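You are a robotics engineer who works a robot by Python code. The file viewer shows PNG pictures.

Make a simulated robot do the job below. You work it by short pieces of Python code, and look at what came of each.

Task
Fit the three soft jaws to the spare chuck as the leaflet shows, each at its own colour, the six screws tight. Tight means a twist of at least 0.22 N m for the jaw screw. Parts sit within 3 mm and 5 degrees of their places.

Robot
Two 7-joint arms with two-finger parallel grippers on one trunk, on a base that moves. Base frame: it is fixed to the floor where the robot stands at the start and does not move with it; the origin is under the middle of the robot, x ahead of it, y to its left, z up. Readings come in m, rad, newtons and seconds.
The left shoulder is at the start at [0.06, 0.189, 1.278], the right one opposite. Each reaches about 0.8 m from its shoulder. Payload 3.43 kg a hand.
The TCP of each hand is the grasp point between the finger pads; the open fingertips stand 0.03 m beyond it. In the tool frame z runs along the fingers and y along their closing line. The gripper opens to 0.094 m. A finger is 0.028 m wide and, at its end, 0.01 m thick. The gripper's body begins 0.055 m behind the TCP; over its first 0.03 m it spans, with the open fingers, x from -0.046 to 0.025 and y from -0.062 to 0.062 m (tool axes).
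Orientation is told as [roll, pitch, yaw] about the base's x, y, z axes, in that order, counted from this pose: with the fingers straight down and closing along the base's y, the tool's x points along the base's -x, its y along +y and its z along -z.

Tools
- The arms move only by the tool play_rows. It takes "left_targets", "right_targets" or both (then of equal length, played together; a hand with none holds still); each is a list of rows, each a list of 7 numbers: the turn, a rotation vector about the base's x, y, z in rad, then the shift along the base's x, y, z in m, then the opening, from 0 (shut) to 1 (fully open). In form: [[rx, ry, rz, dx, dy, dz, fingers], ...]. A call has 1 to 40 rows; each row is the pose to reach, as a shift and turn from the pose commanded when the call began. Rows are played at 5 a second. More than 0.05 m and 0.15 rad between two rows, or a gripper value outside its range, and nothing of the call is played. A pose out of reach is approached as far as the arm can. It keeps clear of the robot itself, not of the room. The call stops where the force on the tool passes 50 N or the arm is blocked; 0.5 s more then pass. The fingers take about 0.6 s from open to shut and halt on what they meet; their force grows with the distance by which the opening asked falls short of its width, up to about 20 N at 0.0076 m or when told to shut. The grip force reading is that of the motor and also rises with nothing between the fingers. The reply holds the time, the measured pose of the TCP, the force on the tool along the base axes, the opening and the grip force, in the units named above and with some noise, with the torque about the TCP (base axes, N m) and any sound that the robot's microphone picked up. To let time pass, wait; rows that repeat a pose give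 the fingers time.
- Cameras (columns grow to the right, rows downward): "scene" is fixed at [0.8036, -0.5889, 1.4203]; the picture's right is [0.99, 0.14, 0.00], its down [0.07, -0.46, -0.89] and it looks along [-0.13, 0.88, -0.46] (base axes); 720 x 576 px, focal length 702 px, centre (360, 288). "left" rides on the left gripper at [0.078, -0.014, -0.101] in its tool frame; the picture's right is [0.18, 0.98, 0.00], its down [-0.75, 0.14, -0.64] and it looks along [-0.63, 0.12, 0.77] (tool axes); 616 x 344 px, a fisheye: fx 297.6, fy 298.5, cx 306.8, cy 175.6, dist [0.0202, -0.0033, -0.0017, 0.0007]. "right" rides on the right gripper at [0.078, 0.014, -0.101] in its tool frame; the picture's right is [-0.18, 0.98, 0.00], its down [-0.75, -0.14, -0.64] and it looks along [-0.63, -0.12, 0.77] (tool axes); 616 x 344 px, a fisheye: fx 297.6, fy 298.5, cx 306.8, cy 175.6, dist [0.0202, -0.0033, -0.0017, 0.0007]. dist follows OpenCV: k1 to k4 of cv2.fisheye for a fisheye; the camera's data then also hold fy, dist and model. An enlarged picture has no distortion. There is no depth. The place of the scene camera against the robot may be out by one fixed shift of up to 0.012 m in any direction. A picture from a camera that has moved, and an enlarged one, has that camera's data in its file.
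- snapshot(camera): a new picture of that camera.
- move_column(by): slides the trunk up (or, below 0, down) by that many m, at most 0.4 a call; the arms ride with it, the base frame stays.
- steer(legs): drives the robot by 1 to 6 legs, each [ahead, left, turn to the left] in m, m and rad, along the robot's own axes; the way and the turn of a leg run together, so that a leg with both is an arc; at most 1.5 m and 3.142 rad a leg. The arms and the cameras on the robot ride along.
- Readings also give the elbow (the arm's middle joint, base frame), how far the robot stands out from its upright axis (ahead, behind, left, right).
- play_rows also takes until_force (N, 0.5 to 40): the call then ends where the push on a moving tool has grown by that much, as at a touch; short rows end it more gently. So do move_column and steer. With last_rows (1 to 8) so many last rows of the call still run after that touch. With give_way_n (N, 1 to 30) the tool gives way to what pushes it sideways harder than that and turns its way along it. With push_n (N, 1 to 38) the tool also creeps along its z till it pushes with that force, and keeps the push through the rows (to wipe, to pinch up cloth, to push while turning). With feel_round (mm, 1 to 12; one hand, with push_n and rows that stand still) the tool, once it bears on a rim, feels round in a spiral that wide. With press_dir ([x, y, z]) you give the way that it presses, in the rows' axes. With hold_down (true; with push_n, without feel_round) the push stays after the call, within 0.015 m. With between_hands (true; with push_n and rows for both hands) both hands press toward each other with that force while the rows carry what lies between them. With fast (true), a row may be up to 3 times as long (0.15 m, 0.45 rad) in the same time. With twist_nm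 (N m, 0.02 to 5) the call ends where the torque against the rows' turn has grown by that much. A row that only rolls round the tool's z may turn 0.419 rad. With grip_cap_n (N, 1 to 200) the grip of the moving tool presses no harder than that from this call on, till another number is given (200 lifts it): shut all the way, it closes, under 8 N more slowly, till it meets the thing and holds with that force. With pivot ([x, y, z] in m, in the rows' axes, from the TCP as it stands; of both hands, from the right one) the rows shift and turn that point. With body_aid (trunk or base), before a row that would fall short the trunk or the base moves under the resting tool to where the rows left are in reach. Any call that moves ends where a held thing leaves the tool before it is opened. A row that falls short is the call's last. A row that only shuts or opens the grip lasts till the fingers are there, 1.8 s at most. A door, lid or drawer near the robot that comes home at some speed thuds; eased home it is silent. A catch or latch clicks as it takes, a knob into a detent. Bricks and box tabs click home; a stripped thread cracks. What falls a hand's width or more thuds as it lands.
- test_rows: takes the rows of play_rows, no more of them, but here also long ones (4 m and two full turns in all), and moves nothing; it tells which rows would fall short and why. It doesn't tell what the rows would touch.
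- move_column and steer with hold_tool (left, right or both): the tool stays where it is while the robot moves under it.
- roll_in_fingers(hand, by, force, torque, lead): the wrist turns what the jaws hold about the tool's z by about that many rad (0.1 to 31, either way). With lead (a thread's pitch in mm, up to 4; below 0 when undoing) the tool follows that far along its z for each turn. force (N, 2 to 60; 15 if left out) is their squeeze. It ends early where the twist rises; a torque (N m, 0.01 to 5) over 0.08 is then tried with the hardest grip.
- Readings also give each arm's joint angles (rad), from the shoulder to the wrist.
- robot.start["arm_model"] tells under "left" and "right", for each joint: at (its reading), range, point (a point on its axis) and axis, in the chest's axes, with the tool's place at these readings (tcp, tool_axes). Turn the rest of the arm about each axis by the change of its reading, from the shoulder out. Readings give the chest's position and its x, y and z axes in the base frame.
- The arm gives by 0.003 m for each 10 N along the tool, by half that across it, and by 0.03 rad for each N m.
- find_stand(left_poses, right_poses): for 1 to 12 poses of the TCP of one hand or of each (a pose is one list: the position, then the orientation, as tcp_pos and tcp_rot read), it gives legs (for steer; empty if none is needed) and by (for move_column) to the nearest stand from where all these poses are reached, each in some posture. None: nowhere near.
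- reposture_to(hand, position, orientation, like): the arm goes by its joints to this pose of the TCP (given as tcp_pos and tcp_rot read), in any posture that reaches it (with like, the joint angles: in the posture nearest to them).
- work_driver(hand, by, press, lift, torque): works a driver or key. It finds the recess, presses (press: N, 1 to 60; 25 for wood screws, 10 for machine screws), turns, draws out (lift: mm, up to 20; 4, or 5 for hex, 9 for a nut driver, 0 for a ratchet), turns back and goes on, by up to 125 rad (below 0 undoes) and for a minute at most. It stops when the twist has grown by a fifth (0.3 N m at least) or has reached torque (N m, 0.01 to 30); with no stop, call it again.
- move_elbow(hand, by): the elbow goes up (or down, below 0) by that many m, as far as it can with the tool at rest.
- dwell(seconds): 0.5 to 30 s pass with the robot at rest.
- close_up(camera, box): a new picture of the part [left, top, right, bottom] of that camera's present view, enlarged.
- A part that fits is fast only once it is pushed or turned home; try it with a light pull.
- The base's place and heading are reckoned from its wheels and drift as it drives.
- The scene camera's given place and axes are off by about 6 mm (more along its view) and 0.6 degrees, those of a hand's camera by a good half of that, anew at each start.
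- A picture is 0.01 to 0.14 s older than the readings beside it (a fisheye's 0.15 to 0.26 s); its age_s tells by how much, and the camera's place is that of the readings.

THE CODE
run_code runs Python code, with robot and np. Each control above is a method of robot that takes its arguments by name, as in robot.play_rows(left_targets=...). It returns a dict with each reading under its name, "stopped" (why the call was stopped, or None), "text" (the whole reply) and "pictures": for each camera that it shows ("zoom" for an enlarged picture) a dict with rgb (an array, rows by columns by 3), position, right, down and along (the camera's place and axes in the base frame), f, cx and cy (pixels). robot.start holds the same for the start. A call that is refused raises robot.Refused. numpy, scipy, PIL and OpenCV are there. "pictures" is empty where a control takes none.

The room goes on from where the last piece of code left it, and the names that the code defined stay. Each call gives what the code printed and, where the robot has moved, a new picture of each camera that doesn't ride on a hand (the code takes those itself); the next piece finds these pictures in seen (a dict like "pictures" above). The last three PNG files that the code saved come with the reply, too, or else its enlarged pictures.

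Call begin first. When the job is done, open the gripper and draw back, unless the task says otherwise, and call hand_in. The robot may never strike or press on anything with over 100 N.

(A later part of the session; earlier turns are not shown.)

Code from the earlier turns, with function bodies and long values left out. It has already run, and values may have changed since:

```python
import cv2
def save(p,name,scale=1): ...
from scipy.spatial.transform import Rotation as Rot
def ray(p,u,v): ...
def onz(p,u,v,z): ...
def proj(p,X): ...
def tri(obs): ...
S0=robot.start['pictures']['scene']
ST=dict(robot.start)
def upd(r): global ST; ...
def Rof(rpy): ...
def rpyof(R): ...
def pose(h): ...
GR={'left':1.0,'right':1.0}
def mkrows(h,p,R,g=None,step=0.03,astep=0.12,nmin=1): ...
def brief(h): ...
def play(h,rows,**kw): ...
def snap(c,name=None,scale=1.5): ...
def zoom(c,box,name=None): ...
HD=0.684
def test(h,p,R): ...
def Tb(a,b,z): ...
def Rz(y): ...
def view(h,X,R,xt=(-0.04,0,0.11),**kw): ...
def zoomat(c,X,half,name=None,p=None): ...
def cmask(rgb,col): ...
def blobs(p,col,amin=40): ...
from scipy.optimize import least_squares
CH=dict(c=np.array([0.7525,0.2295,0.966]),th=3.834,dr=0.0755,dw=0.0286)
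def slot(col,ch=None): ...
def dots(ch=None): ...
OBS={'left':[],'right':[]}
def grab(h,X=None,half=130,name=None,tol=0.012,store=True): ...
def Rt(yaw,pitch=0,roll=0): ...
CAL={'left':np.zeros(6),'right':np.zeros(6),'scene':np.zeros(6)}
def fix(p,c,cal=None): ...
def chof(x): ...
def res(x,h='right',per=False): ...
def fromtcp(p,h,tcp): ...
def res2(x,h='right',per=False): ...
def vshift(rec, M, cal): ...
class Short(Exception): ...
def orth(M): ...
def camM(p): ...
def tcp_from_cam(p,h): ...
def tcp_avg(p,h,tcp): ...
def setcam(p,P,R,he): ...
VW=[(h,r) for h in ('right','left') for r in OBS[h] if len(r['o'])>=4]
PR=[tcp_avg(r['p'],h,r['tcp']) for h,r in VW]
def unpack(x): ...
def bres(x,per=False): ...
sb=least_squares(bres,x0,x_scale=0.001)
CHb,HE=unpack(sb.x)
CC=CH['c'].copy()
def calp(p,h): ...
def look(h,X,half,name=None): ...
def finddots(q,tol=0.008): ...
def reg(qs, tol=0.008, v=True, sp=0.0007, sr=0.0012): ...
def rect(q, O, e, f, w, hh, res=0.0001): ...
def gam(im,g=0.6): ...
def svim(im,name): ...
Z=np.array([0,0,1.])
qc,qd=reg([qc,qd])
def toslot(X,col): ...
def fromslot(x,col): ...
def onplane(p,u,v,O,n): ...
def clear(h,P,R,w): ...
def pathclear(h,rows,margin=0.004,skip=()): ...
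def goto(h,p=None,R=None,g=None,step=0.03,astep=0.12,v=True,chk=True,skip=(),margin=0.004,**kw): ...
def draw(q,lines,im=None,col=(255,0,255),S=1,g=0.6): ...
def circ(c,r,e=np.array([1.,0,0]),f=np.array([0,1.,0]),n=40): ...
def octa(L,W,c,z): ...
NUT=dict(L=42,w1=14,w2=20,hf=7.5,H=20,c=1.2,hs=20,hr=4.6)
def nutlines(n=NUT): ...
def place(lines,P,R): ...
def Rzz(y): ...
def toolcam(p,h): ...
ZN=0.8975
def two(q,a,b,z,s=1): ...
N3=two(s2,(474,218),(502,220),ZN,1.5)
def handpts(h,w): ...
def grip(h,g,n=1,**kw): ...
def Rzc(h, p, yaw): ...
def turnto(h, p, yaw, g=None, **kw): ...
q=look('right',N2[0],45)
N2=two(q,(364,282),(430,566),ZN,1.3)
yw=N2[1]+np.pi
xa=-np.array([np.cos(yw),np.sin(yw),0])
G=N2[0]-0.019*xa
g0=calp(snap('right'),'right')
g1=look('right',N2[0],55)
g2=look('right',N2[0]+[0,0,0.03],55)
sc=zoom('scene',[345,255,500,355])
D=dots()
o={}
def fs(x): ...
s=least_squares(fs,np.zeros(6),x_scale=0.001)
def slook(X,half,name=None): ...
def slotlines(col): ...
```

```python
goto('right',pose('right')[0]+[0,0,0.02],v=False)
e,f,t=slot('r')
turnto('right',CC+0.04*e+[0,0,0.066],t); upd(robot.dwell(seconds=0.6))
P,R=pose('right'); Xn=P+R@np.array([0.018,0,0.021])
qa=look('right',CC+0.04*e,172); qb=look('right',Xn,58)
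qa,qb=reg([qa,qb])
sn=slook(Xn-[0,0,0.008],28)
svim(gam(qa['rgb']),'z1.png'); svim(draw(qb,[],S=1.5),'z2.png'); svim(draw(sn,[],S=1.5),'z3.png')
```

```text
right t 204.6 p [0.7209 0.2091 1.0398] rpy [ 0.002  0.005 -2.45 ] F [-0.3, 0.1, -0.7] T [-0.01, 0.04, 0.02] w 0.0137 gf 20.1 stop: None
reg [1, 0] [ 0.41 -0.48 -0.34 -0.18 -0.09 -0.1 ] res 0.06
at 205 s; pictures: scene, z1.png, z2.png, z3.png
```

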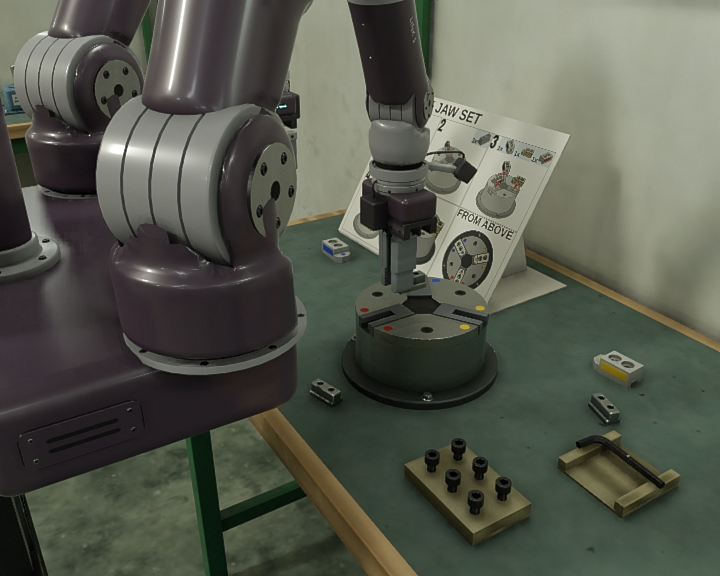

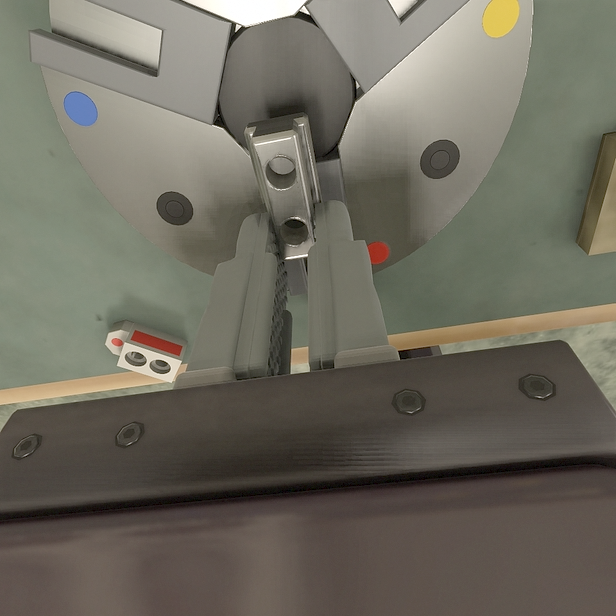

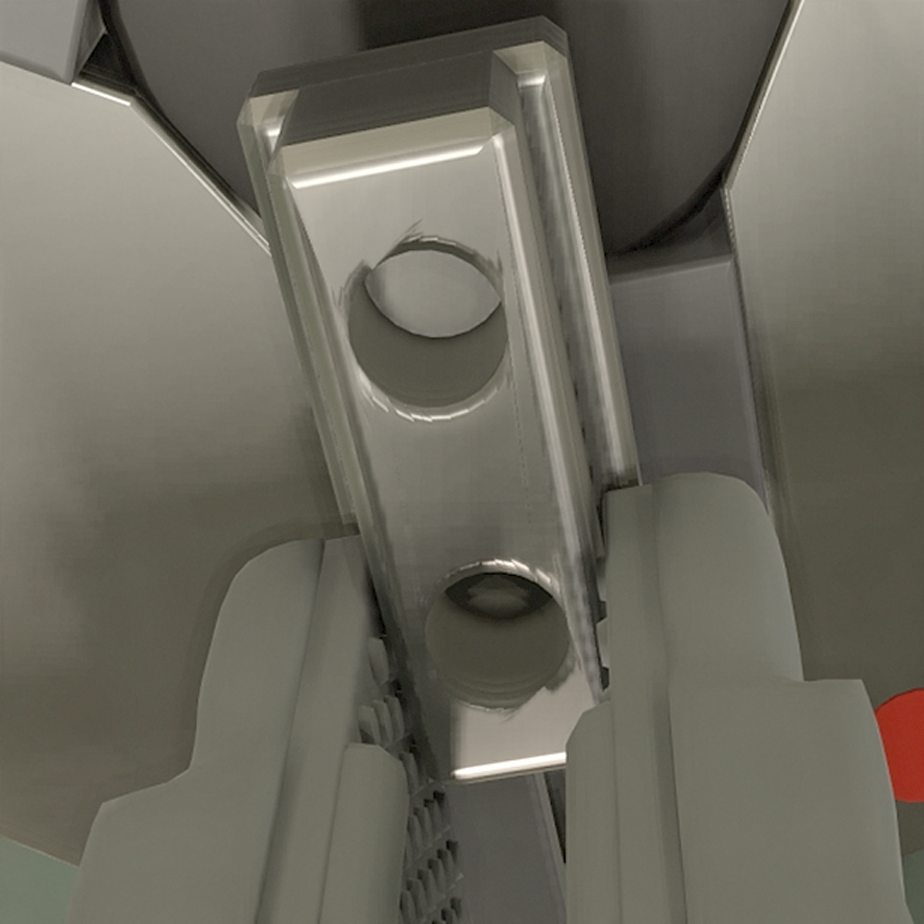

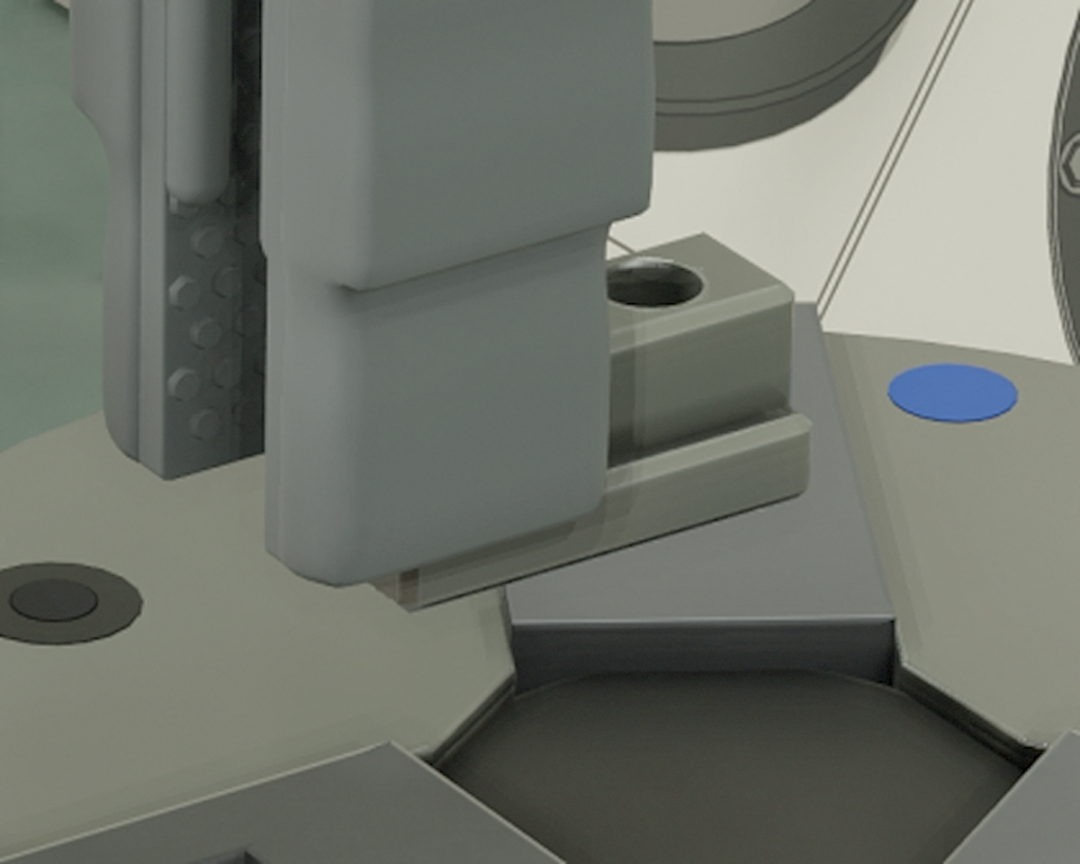

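```python
from scipy import ndimage as ndi
EX,EY=np.array([1.,0,0]),np.array([0,1.,0])
def findcirc(q,C,r,search=0.003,res=1e-4,e=EX,f=EY,rtol=0.0004,minfrac=0.55,free_r=False,dbg=False):
    w=2*(r+search+0.001); n=int(w/res); w=n*res+1e-9
    uv=proj(q,circ(C,r,e,f)); H,W=q['rgb'].shape[:2]
    if np.mean((uv[:,0]>2)&(uv[:,0]<W-3)&(uv[:,1]>2)&(uv[:,1]<H-3))<minfrac: return None
    if (np.array(C)-q['position'])@q['along']<0.02: return None
    im=rect(q,np.array(C),e,f,w,w,res).astype(np.float32); im=255*(im/255)**0.7
    im=cv2.GaussianBlur(im,(0,0),1.0)
    gx=cv2.Sobel(im,cv2.CV_32F,1,0)/8; gy=cv2.Sobel(im,cv2.CV_32F,0,1)/8
    an=np.linspace(0,2*np.pi,72,endpoint=False); ca,sa=np.cos(an),np.sin(an); c0=(im.shape[0]-1)/2
    m=int(search/res); sh=np.arange(-m,m+1); score=np.zeros((len(sh),len(sh)))
    for c,s in zip(ca,sa):
        g=np.linalg.norm(gx*c+gy*s,axis=2); g=np.minimum(g,6)
        x=int(round(c0+r/res*c)); y=int(round(c0+r/res*s))
        score+=g[y-m:y+m+1,x-m:x+m+1]
    score=cv2.GaussianBlur(score,(0,0),1.0)
    iy,ix=np.unravel_index(score.argmax(),score.shape); cx,cy=c0+sh[ix],c0+sh[iy]; rr=r/res
    for it in range(2):
        ts=np.arange(-rtol/res,rtol/res+0.01,0.25); pts=[]
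        X=cx+(rr+ts[None])*ca[:,None]; Y=cy+(rr+ts[None])*sa[:,None]
        G=np.sqrt(sum((ndi.map_coordinates(gx[...,k],[Y,X],order=1)*ca[:,None]+ndi.map_coordinates(gy[...,k],[Y,X],order=1)*sa[:,None])**2 for k in range(3)))
        j=G.argmax(1); ok=(G.max(1)>2.0)&(j>0)&(j<len(ts)-1)
        px,py=X[np.arange(72),j][ok],Y[np.arange(72),j][ok]
        if ok.sum()<72*minfrac: return None
        s=least_squares(lambda v:np.r_[np.hypot(px-v[0],py-v[1])-v[2],(v[2]-r/res)*(0.01 if free_r else 1.5)],[cx,cy,rr],loss='cauchy',f_scale=0.6)
        cx,cy,rr=s.x
    frac=(np.abs(s.fun[:-1])<1.2).sum()/72
    if dbg: print('r',rr*res,'frac',frac)
    if frac<minfrac: return None
    return np.array(C)+(cx-c0)*res*e-(cy-c0)*res*f,rr*res,frac
for k,X in dots().items(): print(k,findcirc(fix(sc,'scene'),X,0.005,free_r=True),findcirc(qc,X,0.005,free_r=True,rtol=0.0006))
for col in 'ryb':
    _,_,t=slot(col); X=CC+0.06*np.array([np.cos(t+np.pi/3),np.sin(t+np.pi/3),0])
    q=reg(calp(OBS['right'][-8]['p'],'right') if False else setcam({**OBS['right'][1]['p'],'cx':OBS['right'][1]['p']['cx']-0.5,'cy':OBS['right'][1]['p']['cy']-0.5,'h':'right'},*PR[1],HE['right']),v=False)
    o_=findcirc(q,X,0.006,search=0.005,free_r=True,rtol=0.0008); print(col,o_, None if o_ is None else np.linalg.norm(o_[0]-CC))
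```

```text
('r', 1) None None
('r', -1) None None
('y', 1) None None
('y', -1) None None
('b', 1) None None
('b', -1) None None
r None None
y None None
b None None
at 205 s; pictures: none, as the robot has not moved
```

```python
ims=[rect(qc,dots()[('r',1)],EX,EY,0.02,0.02),rect(qa,dots()[('b',1)],EX,EY,0.02,0.02),rect(qa,dots()[('y',-1)],EX,EY,0.02,0.02)]
for col in 'ryb':
    _,_,t=slot(col); X=CC+0.06*np.array([np.cos(t+np.pi/3),np.sin(t+np.pi/3),0]); ims.append(rect(q,X,EX,EY,0.02,0.02))
svim(np.hstack(ims),'z1.png')
for r in (0.0045,0.005,0.0055,0.006): print(r,findcirc(qc,dots()[('r',1)],r,free_r=True,dbg=True))
```

```text
0.0045 None
0.005 None
0.0055 None
r 0.005972933985758454 frac 1.0
0.006 (array([0.7142, 0.1644, 0.9725]), np.float64(0.005972933985758454), np.float64(1.0))
at 205 s; pictures: z1.png
```

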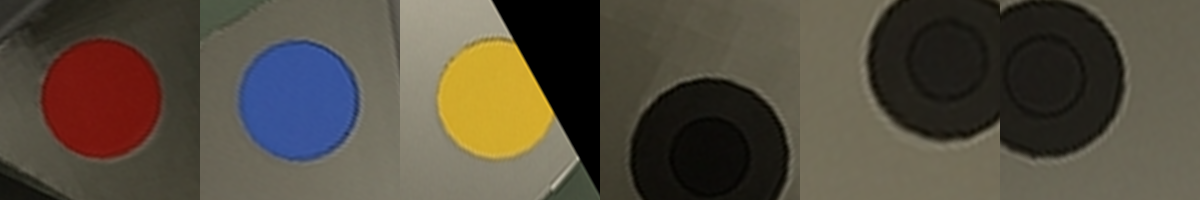

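```python
obs={c:[] for c in 'ryb'}
for i,((h,r),(P,R)) in enumerate(zip(VW,PR)):
    d=sb.x[20+6*i:26+6*i]; p=dict(r['p']); p['cx']-=0.5; p['cy']-=0.5
    q=setcam(p,P+d[:3],Rot.from_rotvec(d[3:]).as_matrix()@R,HE[h])
    for col in 'ryb':
        _,_,t=slot(col); X=CC+0.066*np.array([np.cos(t+np.pi/3),np.sin(t+np.pi/3),0])
        o_=findcirc(q,X,0.008,minfrac=0.8)
        if o_: obs[col].append((q,*proj(q,o_[0])[0]))
for col in 'ryb':
    X,er=tri(obs[col]); s_=toslot(X,col); print(col,len(er),s_,np.hypot(*s_[:2]),np.degrees(np.arctan2(s_[1],s_[0])),np.mean(er)*1000)
```

```text
r 39 [32.9973 57.0292  0.141 ] 65.8873728135061 59.946180495544716 0.037163599025450175
y 37 [33.026  57.0372  0.1153] 65.90874459580795 59.928097784802155 0.04051681219930217
b 39 [33.0326 56.9897  0.1075] 65.87094318628165 59.9024392008847 0.03428987848547275
at 205 s; pictures: none, as the robot has not moved
```

```python
def marks(ch=None):
    ch=ch or CH; M={k:(v,0.006) for k,v in dots(ch).items()}
    for col in 'ryb':
        t=slot(col,ch)[2]+np.radians(59.93); M[(col,0)]=(ch['c']+0.06589*np.array([np.cos(t),np.sin(t),0])+[0,0,0.00012],0.008)
    return M
def findmarks(q,search=0.003):
    o={}
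    for k,(X,r) in marks().items():
        c=findcirc(q,X,r,search=search,minfrac=0.6)
        if c and abs(c[1]-r)<0.0003: o[k]=proj(q,c[0])[0]
    return o
def reg(qs,v=True,sp=6e-4,sr=1.2e-3,search=0.003,extra=None):
    single=isinstance(qs,dict); qs=[qs] if single else qs
    D={k:v_[0] for k,v_ in marks().items()}; os_=[findmarks(q,search) for q in qs]; h=qs[0]['h']; P,R=qs[0]['tP'],qs[0]['tR']
    def mk(d): return [setcam(q,P+d[:3],Rot.from_rotvec(d[3:]).as_matrix()@R,HE[h]) for q in qs]
    def f(d):
        out=[d/np.array([sp]*3+[sr]*3)]
        for q,o in zip(mk(d),os_):
            if o: out.append(((proj(q,np.array([D[k] for k in o]))-np.array(list(o.values())))/(0.15*max(1,q['f']/600))).ravel())
        return np.concatenate(out)
    s=least_squares(f,np.zeros(6),x_scale=0.001)
    if v: print('reg',[len(o) for o in os_],np.round(s.x*1000,2),'res',np.round(np.sqrt(np.mean(s.fun[6:]**2)),2) if len(s.fun)>6 else None)
    out=mk(s.x); return out[0] if single else out
qr=calp(snap('right'),'right')
qa,qb,qr=reg([qa,qb,qr])
def unS(uv,S): return (np.array(uv,float)+0.5)/S-0.5
def fitpts(obs,P0,R0_,par0=(),pw=(),tilt=0.004):
    # obs: (picture, uv, function(par)->model point in mm)
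    def f(x):
        R=Rot.from_rotvec(x[3:6]).as_matrix()@R0_; out=[]
        for q,uv,m in obs:
            X=P0+x[:3]+R@np.array(m(x[6:]*1000) if callable(m) else m)/1000
            out+=list((proj(q,X)[0]-uv)*np.linalg.norm(X-q['position'])/q['f']/1e-4)
        return np.r_[out,x[3:5]/tilt,(x[6:]*1000-np.array(par0))/np.array(pw)]
    s=least_squares(f,np.r_[np.zeros(6),np.array(par0)/1000],x_scale=0.001)
    return P0+s.x[:3],Rot.from_rotvec(s.x[3:6]).as_matrix()@R0_,s.x[6:]*1000,s.fun[:2*len(obs)]*0.1
ob=[(qb,unS((427,327),1.5),(10,0,0)),(qb,unS((496,640),1.5),(-10,0,0)),
    (qb,unS((283,147),1.5),(21,5.8,-1.2)),(qb,unS((490,108),1.5),(21,-5.8,-1.2)),
    (qb,unS((250,97),1.5),lambda p:(21,8.8,-p[1])),(qb,unS((543,41),1.5),lambda p:(21,-8.8,-p[1])),
    (qb,unS((262,70),1.5),lambda p:(21,8.8,-p[0])),(qb,unS((541,17),1.5),lambda p:(21,-8.8,-p[0])),
    (sn,unS((651,282),1.5),(10,0,0)),(sn,unS((705,234),1.5),(19.8,5.8,0)),(sn,unS((783,281),1.5),(19.8,-5.8,0)),
    (sn,unS((803,490),1.5),lambda p:(19.8,-10,-p[0])),(sn,unS((416,604),1.5),lambda p:(-19.8,-10,-p[0]))]
e,f,t=slot('r')
Pn,Rn,par,rs=fitpts(ob,Xn,Rzz(t+np.pi),(19,13),(3,3),tilt=0.02); print(par,np.round(rs,2))
print('in hand',qb['tR'].T@(Pn-qb['tP']),Rot.from_matrix(Rn).as_euler('xyz'),rpyof(qb['tR']))
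svim(draw(qb,place(nutlines(),Pn,Rn),S=1.5),'z2.png'); svim(draw(sn,place(nutlines(),Pn,Rn),S=1.5),'z3.png')
```

```text
reg [3, 0, 1] [ 0.21 -0.08  0.51 -0.23 -0.4  -0.9 ] res 2.04
[17.8886 12.9594] [-0.09  0.34 -0.25 -0.06 -0.09  0.08 -0.13  0.12  0.07 -0.02 -0.07  0.05 -0.17  0.24  0.07  0.19  0.07  0.17  0.25 -0.14  0.34  0.2   0.42  0.17
  0.15  0.01]
in hand [ 0.0201 -0.      0.0195] [ 0.0012 -0.0011  0.6774] [ 0.0027  0.0031 -2.4527]
at 205 s; pictures: z2.png, z3.png
```

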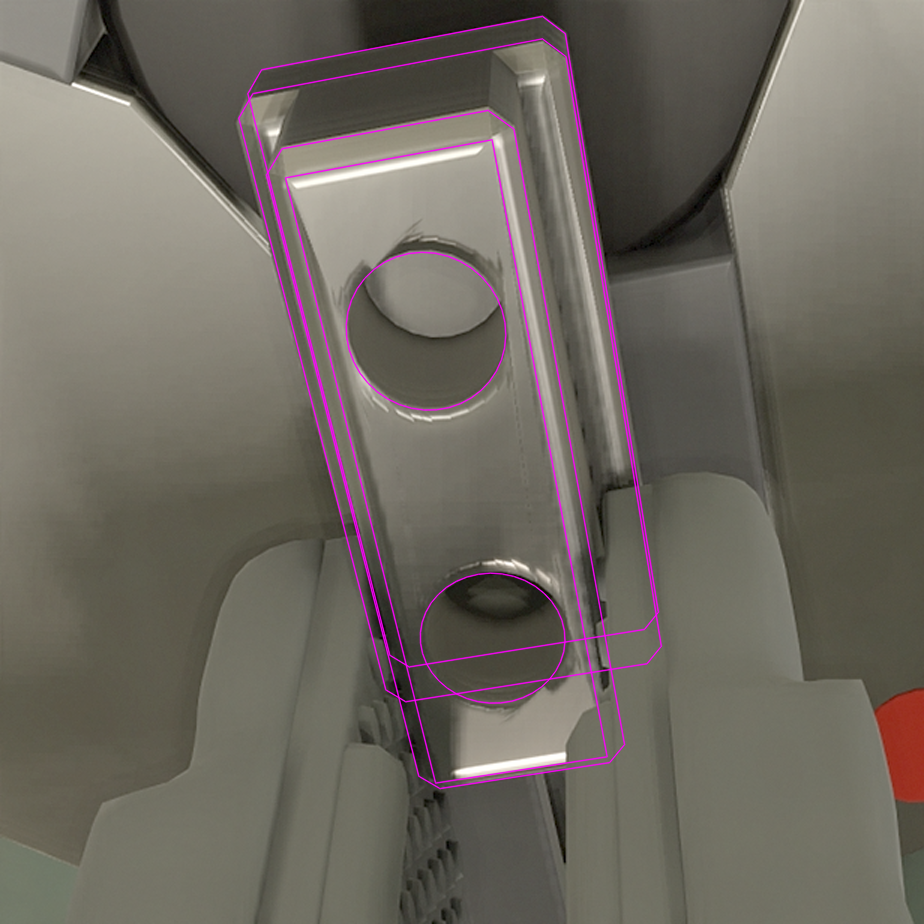

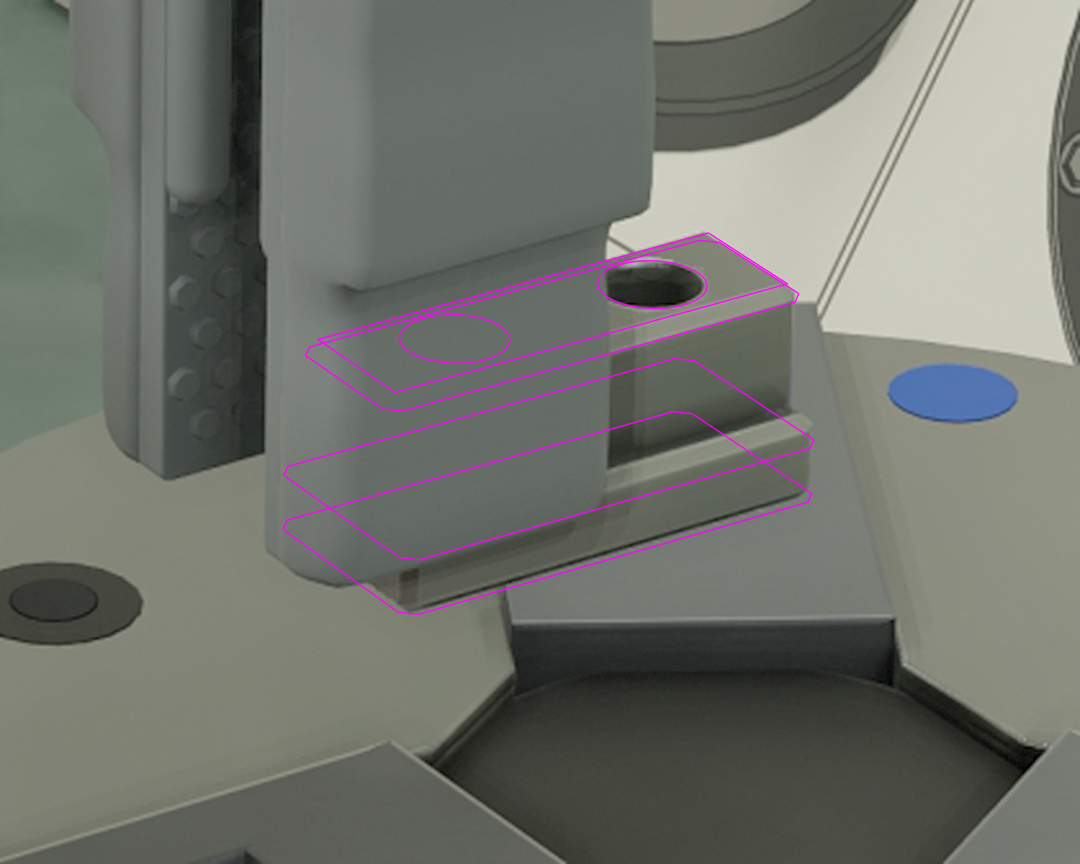

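```python
NUT.update(H=19.2,hf=7.5)
INH={'right':qb['tR'].T@(Pn-qb['tP'])}
def nuttcp(h,col,rc,z=6.0,y=0):
    e,f,t=slot(col); R=Rz(t); return fromslot((rc,y,z),col)-R@INH[h],R
p,R=nuttcp('right','r',87.8+12+21,40); goto('right',p,R)
p,R=nuttcp('right','r',87.8+12+21); goto('right',p,R,step=0.008)
p,R=nuttcp('right','r',87.8+5+21); goto('right',p,R,step=0.003); upd(robot.dwell(seconds=0.6))
def edgepts(q,lines,k=8,ds=0.001,gmin=1.5):
    im=255*(np.asarray(q['rgb']).astype(np.float32)/255)**0.7; im=cv2.GaussianBlur(im,(0,0),0.9); H,W=im.shape[:2]; out=[]
    ts=np.arange(-k,k+0.01,0.25)
    for L in lines:
        L=np.array(L)
        for A,B in zip(L[:-1],L[1:]):
            n=max(1,int(np.linalg.norm(B-A)/ds))
            for s in (np.arange(n)+0.5)/n:
                X=A+(B-A)*s; u0,u1=proj(q,[X,X+(B-A)*1e-3]); d=(u1-u0)/np.linalg.norm(u1-u0); nn=np.array([-d[1],d[0]])
                if not(k+3<u0[0]<W-k-3 and k+3<u0[1]<H-k-3): continue
                pr_=0
                for o in (-2,0,2):
                    P=u0+o*d+ts[:,None]*nn
                    pr_=pr_+np.stack([ndi.map_coordinates(im[...,c],[P[:,1],P[:,0]],order=1) for c in range(3)],1)/3
                g=np.linalg.norm(np.gradient(pr_,0.25,axis=0),axis=1)/1.7; gw=np.minimum(g,8+0.05*g)*np.exp(-0.5*(ts/k)**2)
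                j=gw.argmax()
                if g[j]>gmin and 0<j<len(ts)-1: out.append((X,u0+ts[j]*nn,nn))
    return out
def regedge(q,lines,ks=(14,7,4),sp=7e-4,sr=1.0e-3,v=True):
    h=q['h'];P,R=q['tP'],q['tR']; d=np.zeros(6)
    mk=lambda d:setcam(q,P+d[:3],Rot.from_rotvec(d[3:]).as_matrix()@R,HE[h])
    for k in ks:
        E=edgepts(mk(d),lines,k); X=np.array([a[0] for a in E]);U=np.array([a[1] for a in E]);N=np.array([a[2] for a in E])
        def f(d):
            r=((proj(mk(d),X)-U)*N).sum(1); sc_=k/5
            return np.r_[d/np.array([sp]*3+[sr]*3),np.sign(r)*np.sqrt(np.log1p((r/sc_)**2))*0.8]
        d=least_squares(f,d,x_scale=0.001).x
    r=((proj(mk(d),X)-U)*N).sum(1)
    if v: print('regedge',len(E),np.round(d*1000,2),'med px',np.round(np.median(np.abs(r)),2))
    return mk(d)
def mouthlines(col):
    T=1.75; Ls=[]
    for s in (1,-1): Ls.append([(60,s*17,T),(87.8,s*17,T),(87.8,s*7.4,T),(60,s*7.4,T)])
    return [np.array([fromslot(x,col) for x in L]) for L in Ls]
def nutcheck(h,col,scene=True):
    q=look(h,fromslot((92,0,2),col),62); q=regedge(q,mouthlines(col))
    Pn=q['tP']+q['tR']@INH[h]; Rn=q['tR']@np.diag([1.,-1,-1]); fr=Pn+Rn@np.array([0.021,0,0])
    print('nut front in slot frame',np.round(toslot(fr,col),2),'centre',np.round(toslot(Pn,col),2),'rpy',Rot.from_matrix(Rzz(slot(col)[2]+np.pi).T@Rn).as_euler('xyz'))
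    Ls=place(nutlines(),Pn,Rn)
    svim(draw(q,Ls,draw(q,slotlines(col),S=1.3,col=(0,255,255)),S=1.3),'z1.png')
    if scene:
        sn=slook(fromslot((92,0,-4),col),24); svim(draw(sn,Ls,draw(sn,slotlines(col),S=1.3,col=(0,255,255)),S=1.3),'z2.png')
    return toslot(fr,col)
fr=nutcheck('right','r')
```

```text
right t 206.4 p [0.6425 0.1419 1.0334] rpy [ 0.     0.002 -2.451] F [-0.1, 0.7, -0.2] T [-0.07, 0.0, 0.04] w 0.0137 gf 20.4 stop: None
right t 207.8 p [0.6445 0.1409 0.9974] rpy [ 0.     0.    -2.452] F [-0.5, 1.0, -0.9] T [-0.01, 0.01, 0.03] w 0.0137 gf 19.9 stop: None
right t 208.7 p [0.6499 0.147  0.9958] rpy [ 0.001  0.    -2.444] F [-0.1, 0.2, -0.3] T [-0.02, 0.0, -0.02] w 0.0137 gf 20.0 stop: None
regedge 86 [-0.9  -0.85  0.88  0.13  0.05  0.38] med px 0.28
nut front in slot frame [93.75 -0.36  4.97] centre [114.75  -0.27   4.98] rpy [-0.0001  0.0002  0.0046]
at 209 s; pictures: scene, z1.png, z2.png
```

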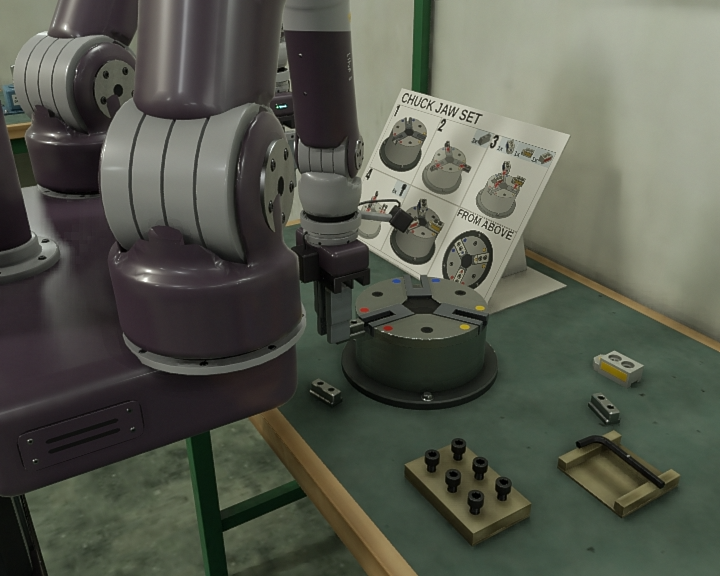

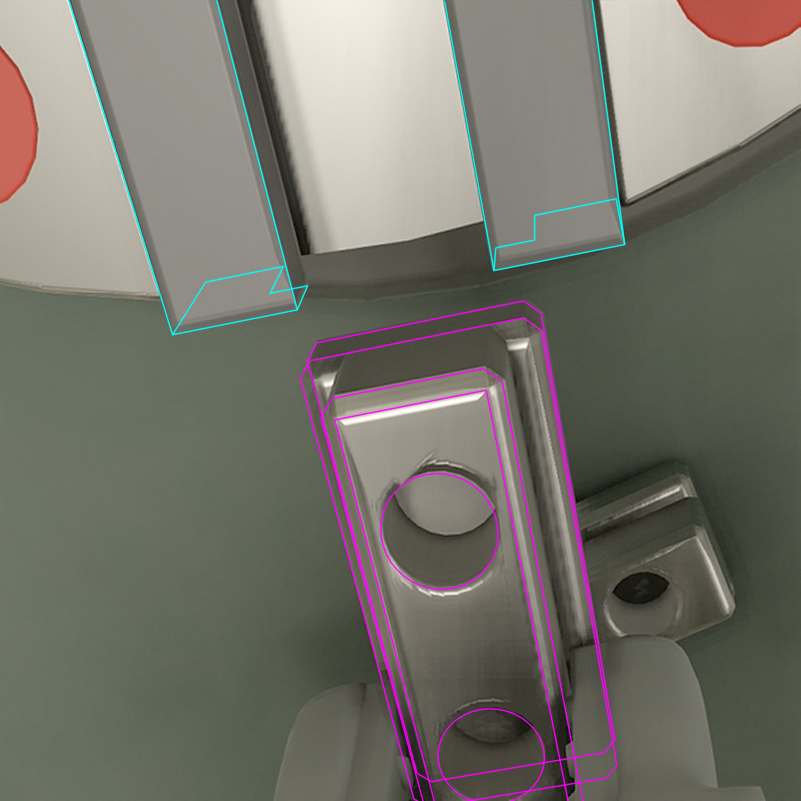

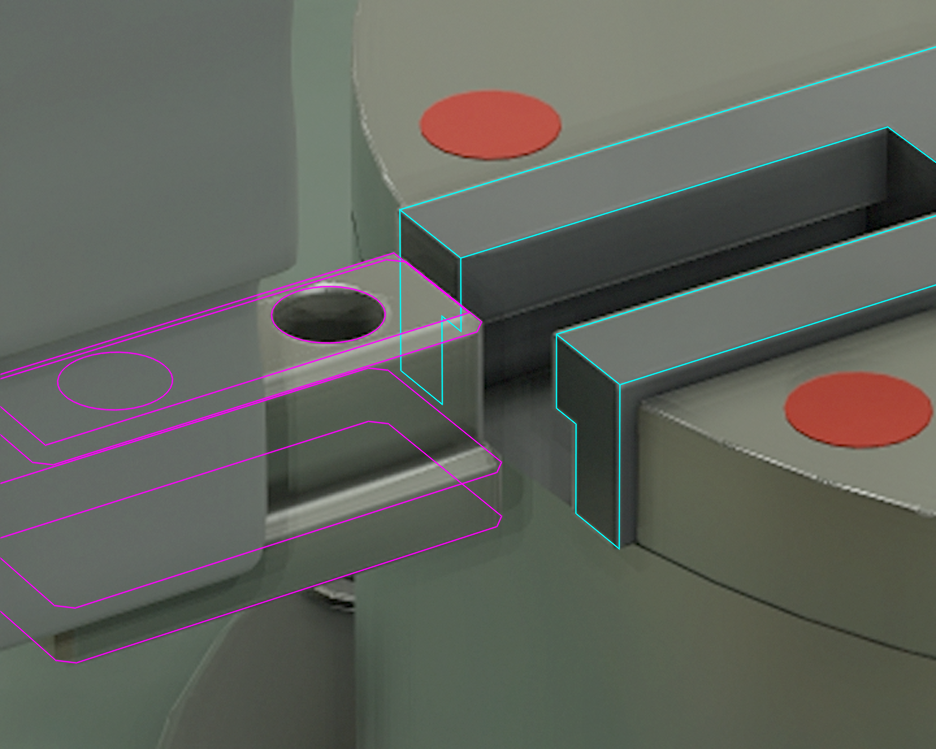

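```python
def rel(h,d,rv=(0,0,0),n=1,g=None,v=True,hold=0,**kw):
    g=GR[h] if g is None else g
    rows=[list(np.array(rv)*i/n)+list(np.array(d)*i/n)+[g] for i in range(1,n+1)]; rows+=rows[-1:]*hold
    r=play(h,rows,**kw)
    if v: brief(h)
    return r
def sv(col,x):
    e,f,_=slot(col); return (x[0]*e+x[1]*f+x[2]*Z)/1000
rel('right',sv('r',(-3.5,0.36,1.05)),n=2); upd(robot.dwell(seconds=0.5))
fr=nutcheck('right','r')
if abs(fr[1])<0.6 and abs(fr[2]-6)<0.6:
    rel('right',sv('r',(-8,-fr[1]*0.7,(6-fr[2])*0.7)),n=8,until_force=7); upd(robot.dwell(seconds=0.8)); brief('right')
    fr=nutcheck('right','r')
```

```text
right t 210.0 p [0.6513 0.1483 0.9976] rpy [ 0.001 -0.002 -2.442] F [-0.3, 0.3, -0.8] T [0.0, 0.0, -0.01] w 0.0137 gf 19.3 stop: None
regedge 93 [-0.23  0.29  0.29  0.06  0.03  0.01] med px 0.2
nut front in slot frame [89.99 -0.56  6.12] centre [110.99  -0.42   6.14] rpy [-0.0009  0.0007  0.0065]
right t 212.3 p [0.6569 0.1527 0.9973] rpy [ 0.001 -0.002 -2.444] F [-0.2, -0.1, 0.0] T [-0.02, 0.01, 0.01] w 0.0137 gf 20.2 stop: None
right t 213.1 p [0.6571 0.1531 0.9972] rpy [ 0.001 -0.002 -2.444] F [-0.9, 0.0, -0.5] T [0.0, 0.0, 0.01] w 0.0137 gf 19.6 stop: None
regedge 109 [-0.55 -0.63 -1.59 -0.19  0.11 -0.19] med px 0.28
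nut front in slot frame [83.23 -0.65  3.84] centre [104.23  -0.56   3.88] rpy [-0.0009  0.0019  0.0047]
at 213 s; pictures: scene, z1.png, z2.png
```

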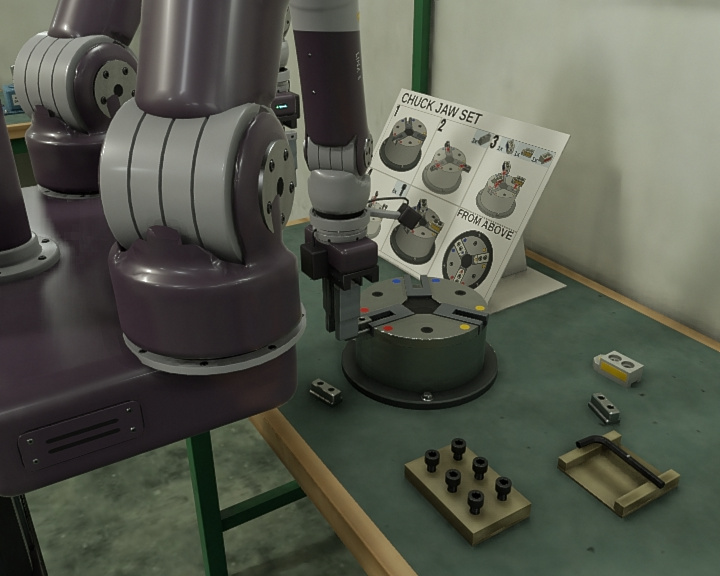

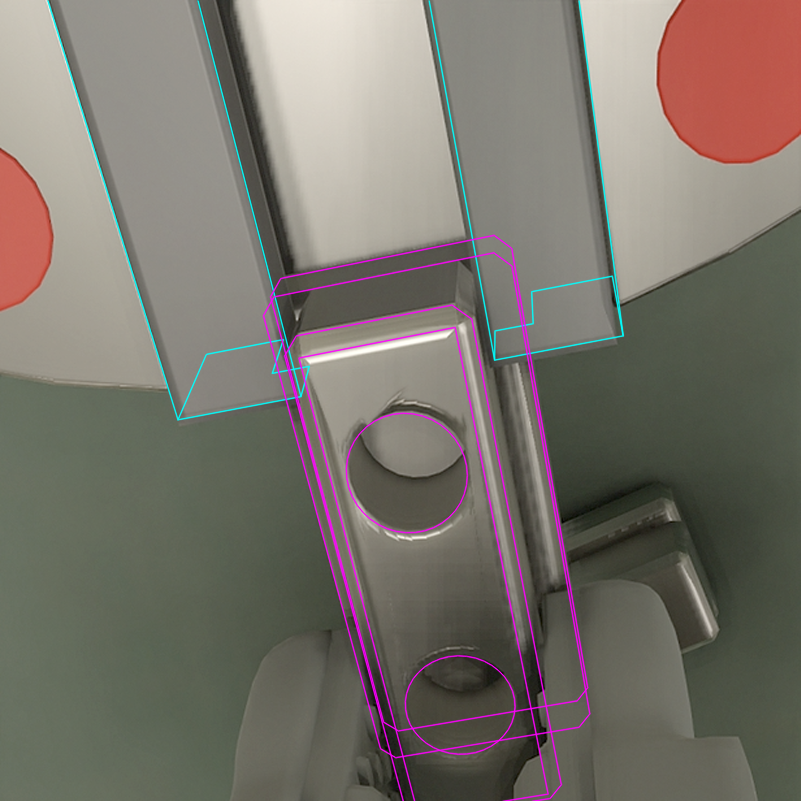

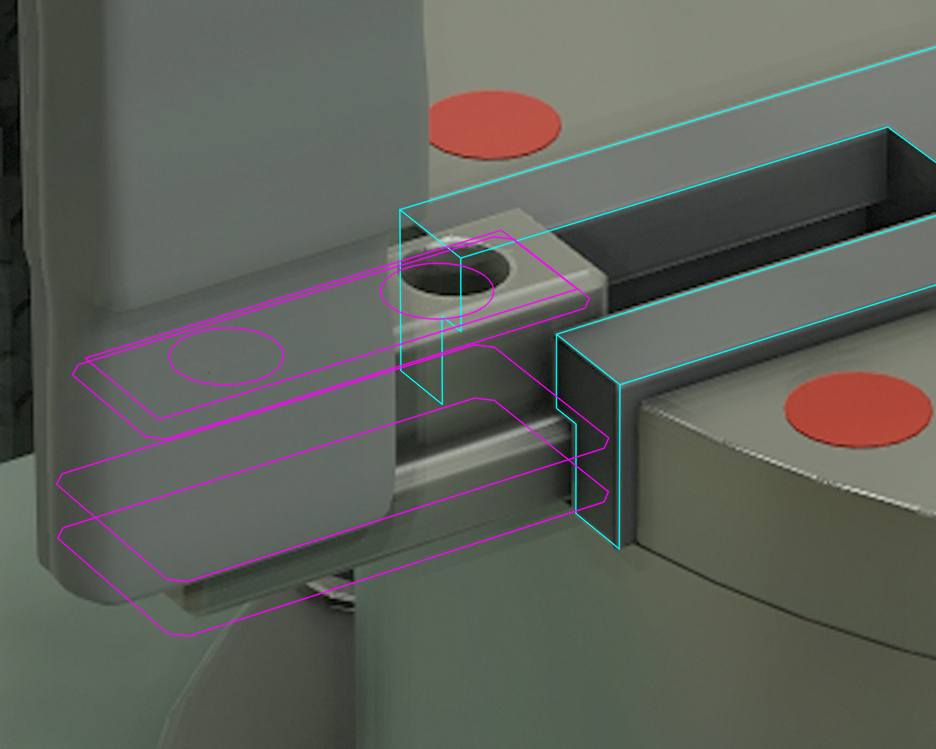

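```python
rel('right',sv('r',(-18.5,0,0)),n=12,until_force=9); upd(robot.dwell(seconds=0.8)); brief('right')
sn=slook(fromslot((85,0,-4),'r'),28); svim(gam(sn['rgb']),'z1.png')
if not ST['stopped']:
    grip('right',0.26,2)
    rel('right',sv('r',(22,0,0)),n=4); upd(robot.dwell(seconds=0.5))
    sn=slook(fromslot((85,0,-4),'r'),28); svim(gam(sn['rgb']),'z2.png')
    q=look('right',fromslot((92,0,2),'r'),75); svim(gam(q['rgb']),'z3.png')
```

```text
right t 216.0 p [0.673  0.1641 0.9972] rpy [ 0.001 -0.002 -2.442] F [-0.8, 1.2, -0.8] T [0.01, 0.07, 0.03] w 0.0137 gf 20.1 stop: None
right t 216.8 p [0.6731 0.1642 0.9971] rpy [ 0.001  0.    -2.442] F [-1.9, 0.3, -0.5] T [0.0, -0.02, 0.01] w 0.0137 gf 20.1 stop: None
right t 217.5 p [0.6734 0.1644 0.9974] rpy [ 0.001 -0.002 -2.442] F [0.6, 0.4, 0.0] T [0.01, -0.02, -0.02] w 0.0247 gf 0.1 stop: None
right t 218.8 p [0.6543 0.1523 0.9979] rpy [ 0.003 -0.002 -2.442] F [0.5, -0.5, 0.3] T [0.01, 0.02, 0.02] w 0.0247 gf 0.0 stop: None
at 219 s; pictures: scene, z1.png, z2.png, z3.png
```

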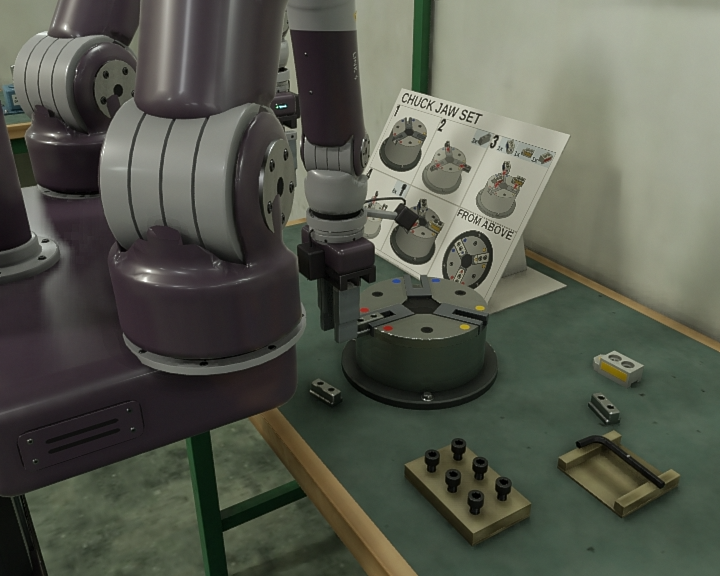

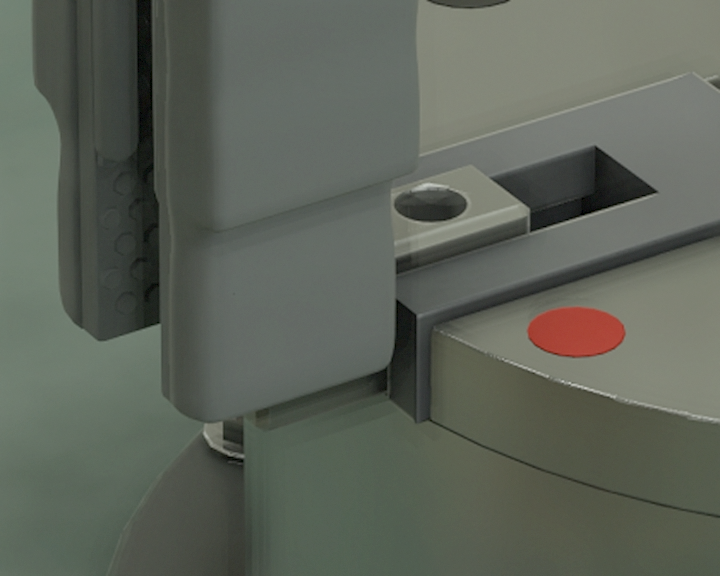

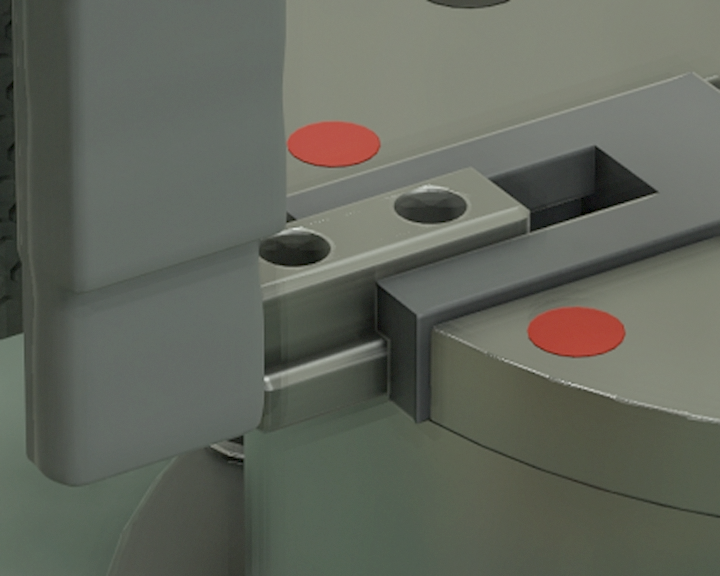

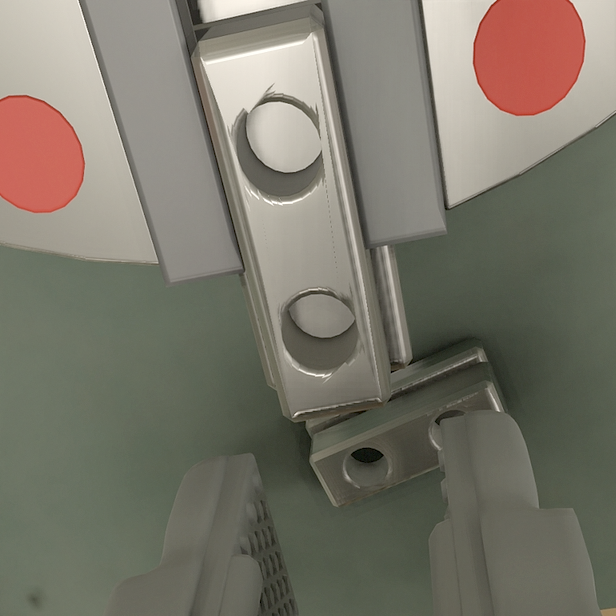

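```python
grip('right',0.02,2)
rel('right',sv('r',(-28,0,0)),n=20,until_force=5); upd(robot.dwell(seconds=0.8)); brief('right'); print(toslot(pose('right')[0],'r'))
rel('right',sv('r',(8,0,0)),n=2); rel('right',sv('r',(-25,0,35)),n=3); upd(robot.dwell(seconds=0.5))
def nutin(col,rc=66.7,y=0,z=5.55): return place(nutlines()[:2]+nutlines()[4:],fromslot((rc,y,z),col),Rzz(slot(col)[2]))
qa=look('right',fromslot((60,0,2),'r'),130);q=look('right',fromslot((66,0,2),'r'),60); qa,q=reg([qa,q])
svim(draw(q,nutin('r'),draw(q,slotlines('r'),S=1.3,col=(0,255,255)),S=1.3),'z1.png')
sn=slook(fromslot((70,0,-2),'r'),24); svim(draw(sn,nutin('r'),S=1.3),'z2.png')
```

```text
right t 220.0 p [0.6541 0.1525 0.9986] rpy [ 0.003 -0.004 -2.442] F [-0.2, -0.1, 0.1] T [0.03, 0.03, 0.05] w 0.0016 gf 0.0 stop: None
right t 224.3 p [0.6739 0.1674 0.9986] rpy [ 0.005 -0.005 -2.442] F [-3.0, -2.7, -1.3] T [-0.07, 0.01, 0.0] w 0.0015 gf 0.0 stop: None
right t 225.1 p [0.674  0.1675 0.9986] rpy [ 0.003 -0.008 -2.442] F [-2.8, -2.3, -0.6] T [-0.07, 0.1, -0.03] w 0.0015 gf 0.0 stop: None
[100.8196  -0.0761  26.0943]
right t 225.9 p [0.67   0.1627 0.998 ] rpy [ 0.001 -0.002 -2.441] F [0.2, -0.2, 1.0] T [-0.04, 0.01, -0.03] w 0.0016 gf 0.0 stop: None
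right t 227.0 p [0.6896 0.1789 1.0332] rpy [ 0.001 -0.004 -2.441] F [-0.5, -0.1, -0.3] T [-0.02, 0.02, -0.02] w 0.0016 gf 0.2 stop: None
reg [4, 2] [ 0.54 -0.3  -0.37 -0.15 -0.16 -0.59] res 0.24
at 227 s; pictures: scene, z1.png, z2.png
```

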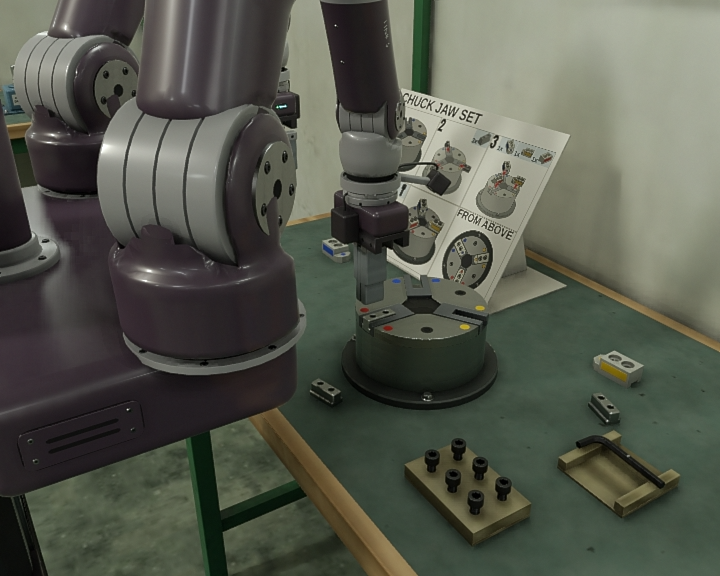

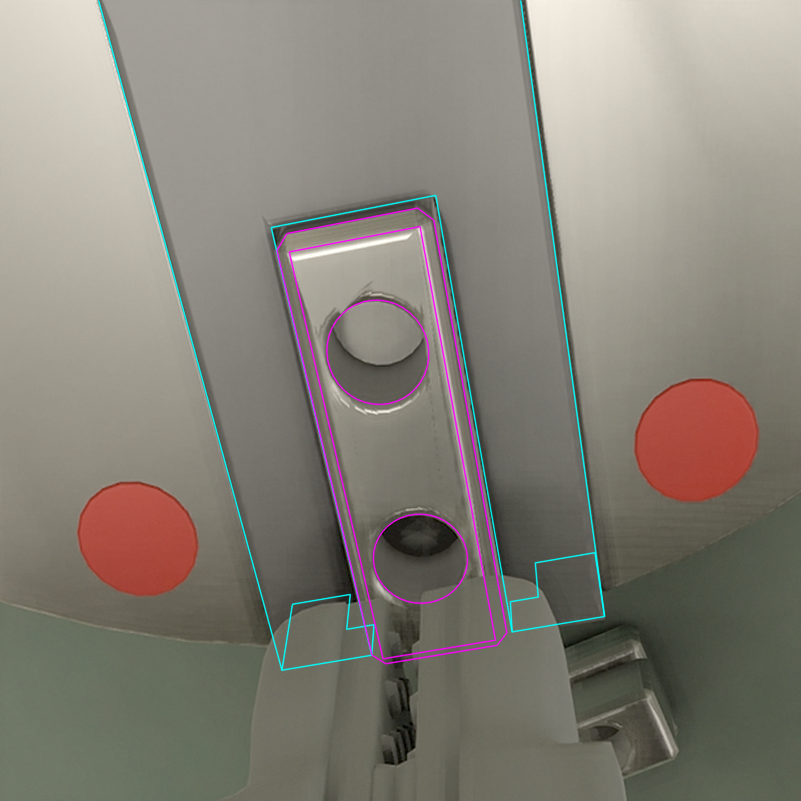

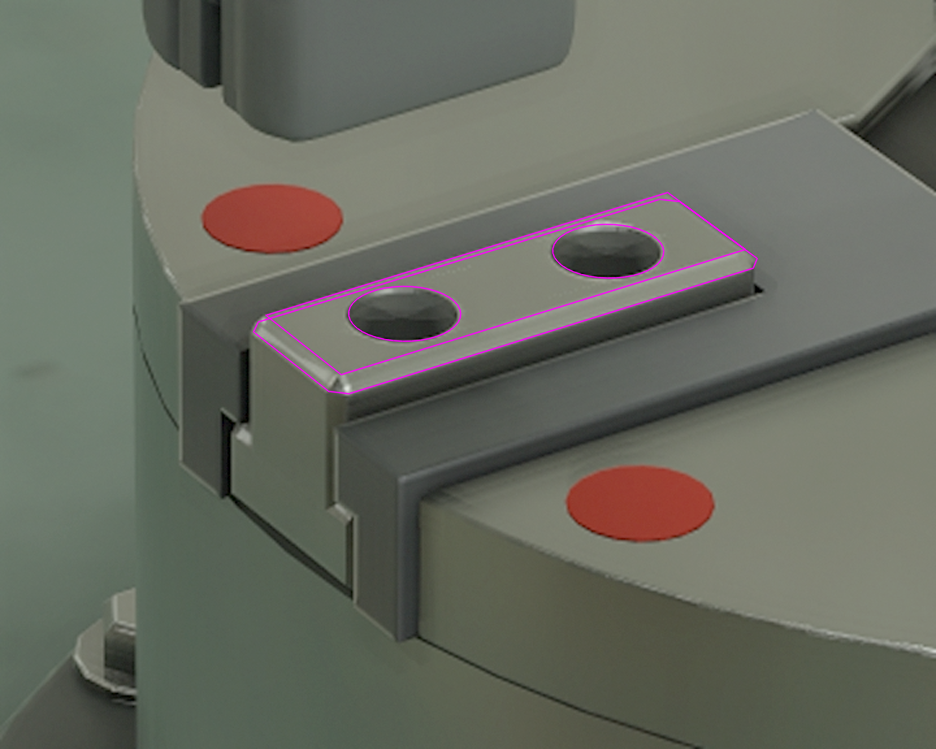

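```python
def hovernut(h,N,yw,name='z1.png'):
    xa=-np.array([np.cos(yw),np.sin(yw),0]); G=N[0]-0.019*xa; G[2]=ZN+0.021
    turnto(h,[G[0],G[1],1.03],yw,g=0.42,v=False); goto(h,G+[0,0,0.035],Rz(yw)); upd(robot.dwell(seconds=0.6)); print(ST[h+'_joint angles'])
    q=look(h,N[0],48); svim(draw(q,place(nutlines(),N[0],Rzz(N[1])),S=1.3),name); return q
q=hovernut('right',N3,N3[1]+np.pi)
```

```text
right t 232.2 p [0.9782 0.1651 0.9554] rpy [-0.001  0.005  1.988] F [0.2, -0.2, -0.7] T [-0.02, 0.02, 0.0] w 0.0393 gf 0.0 stop: None
[-0.079, 0.981, 0.401, 1.105, -0.003, 0.653, -1.225]
at 233 s; pictures: scene, z1.png
```

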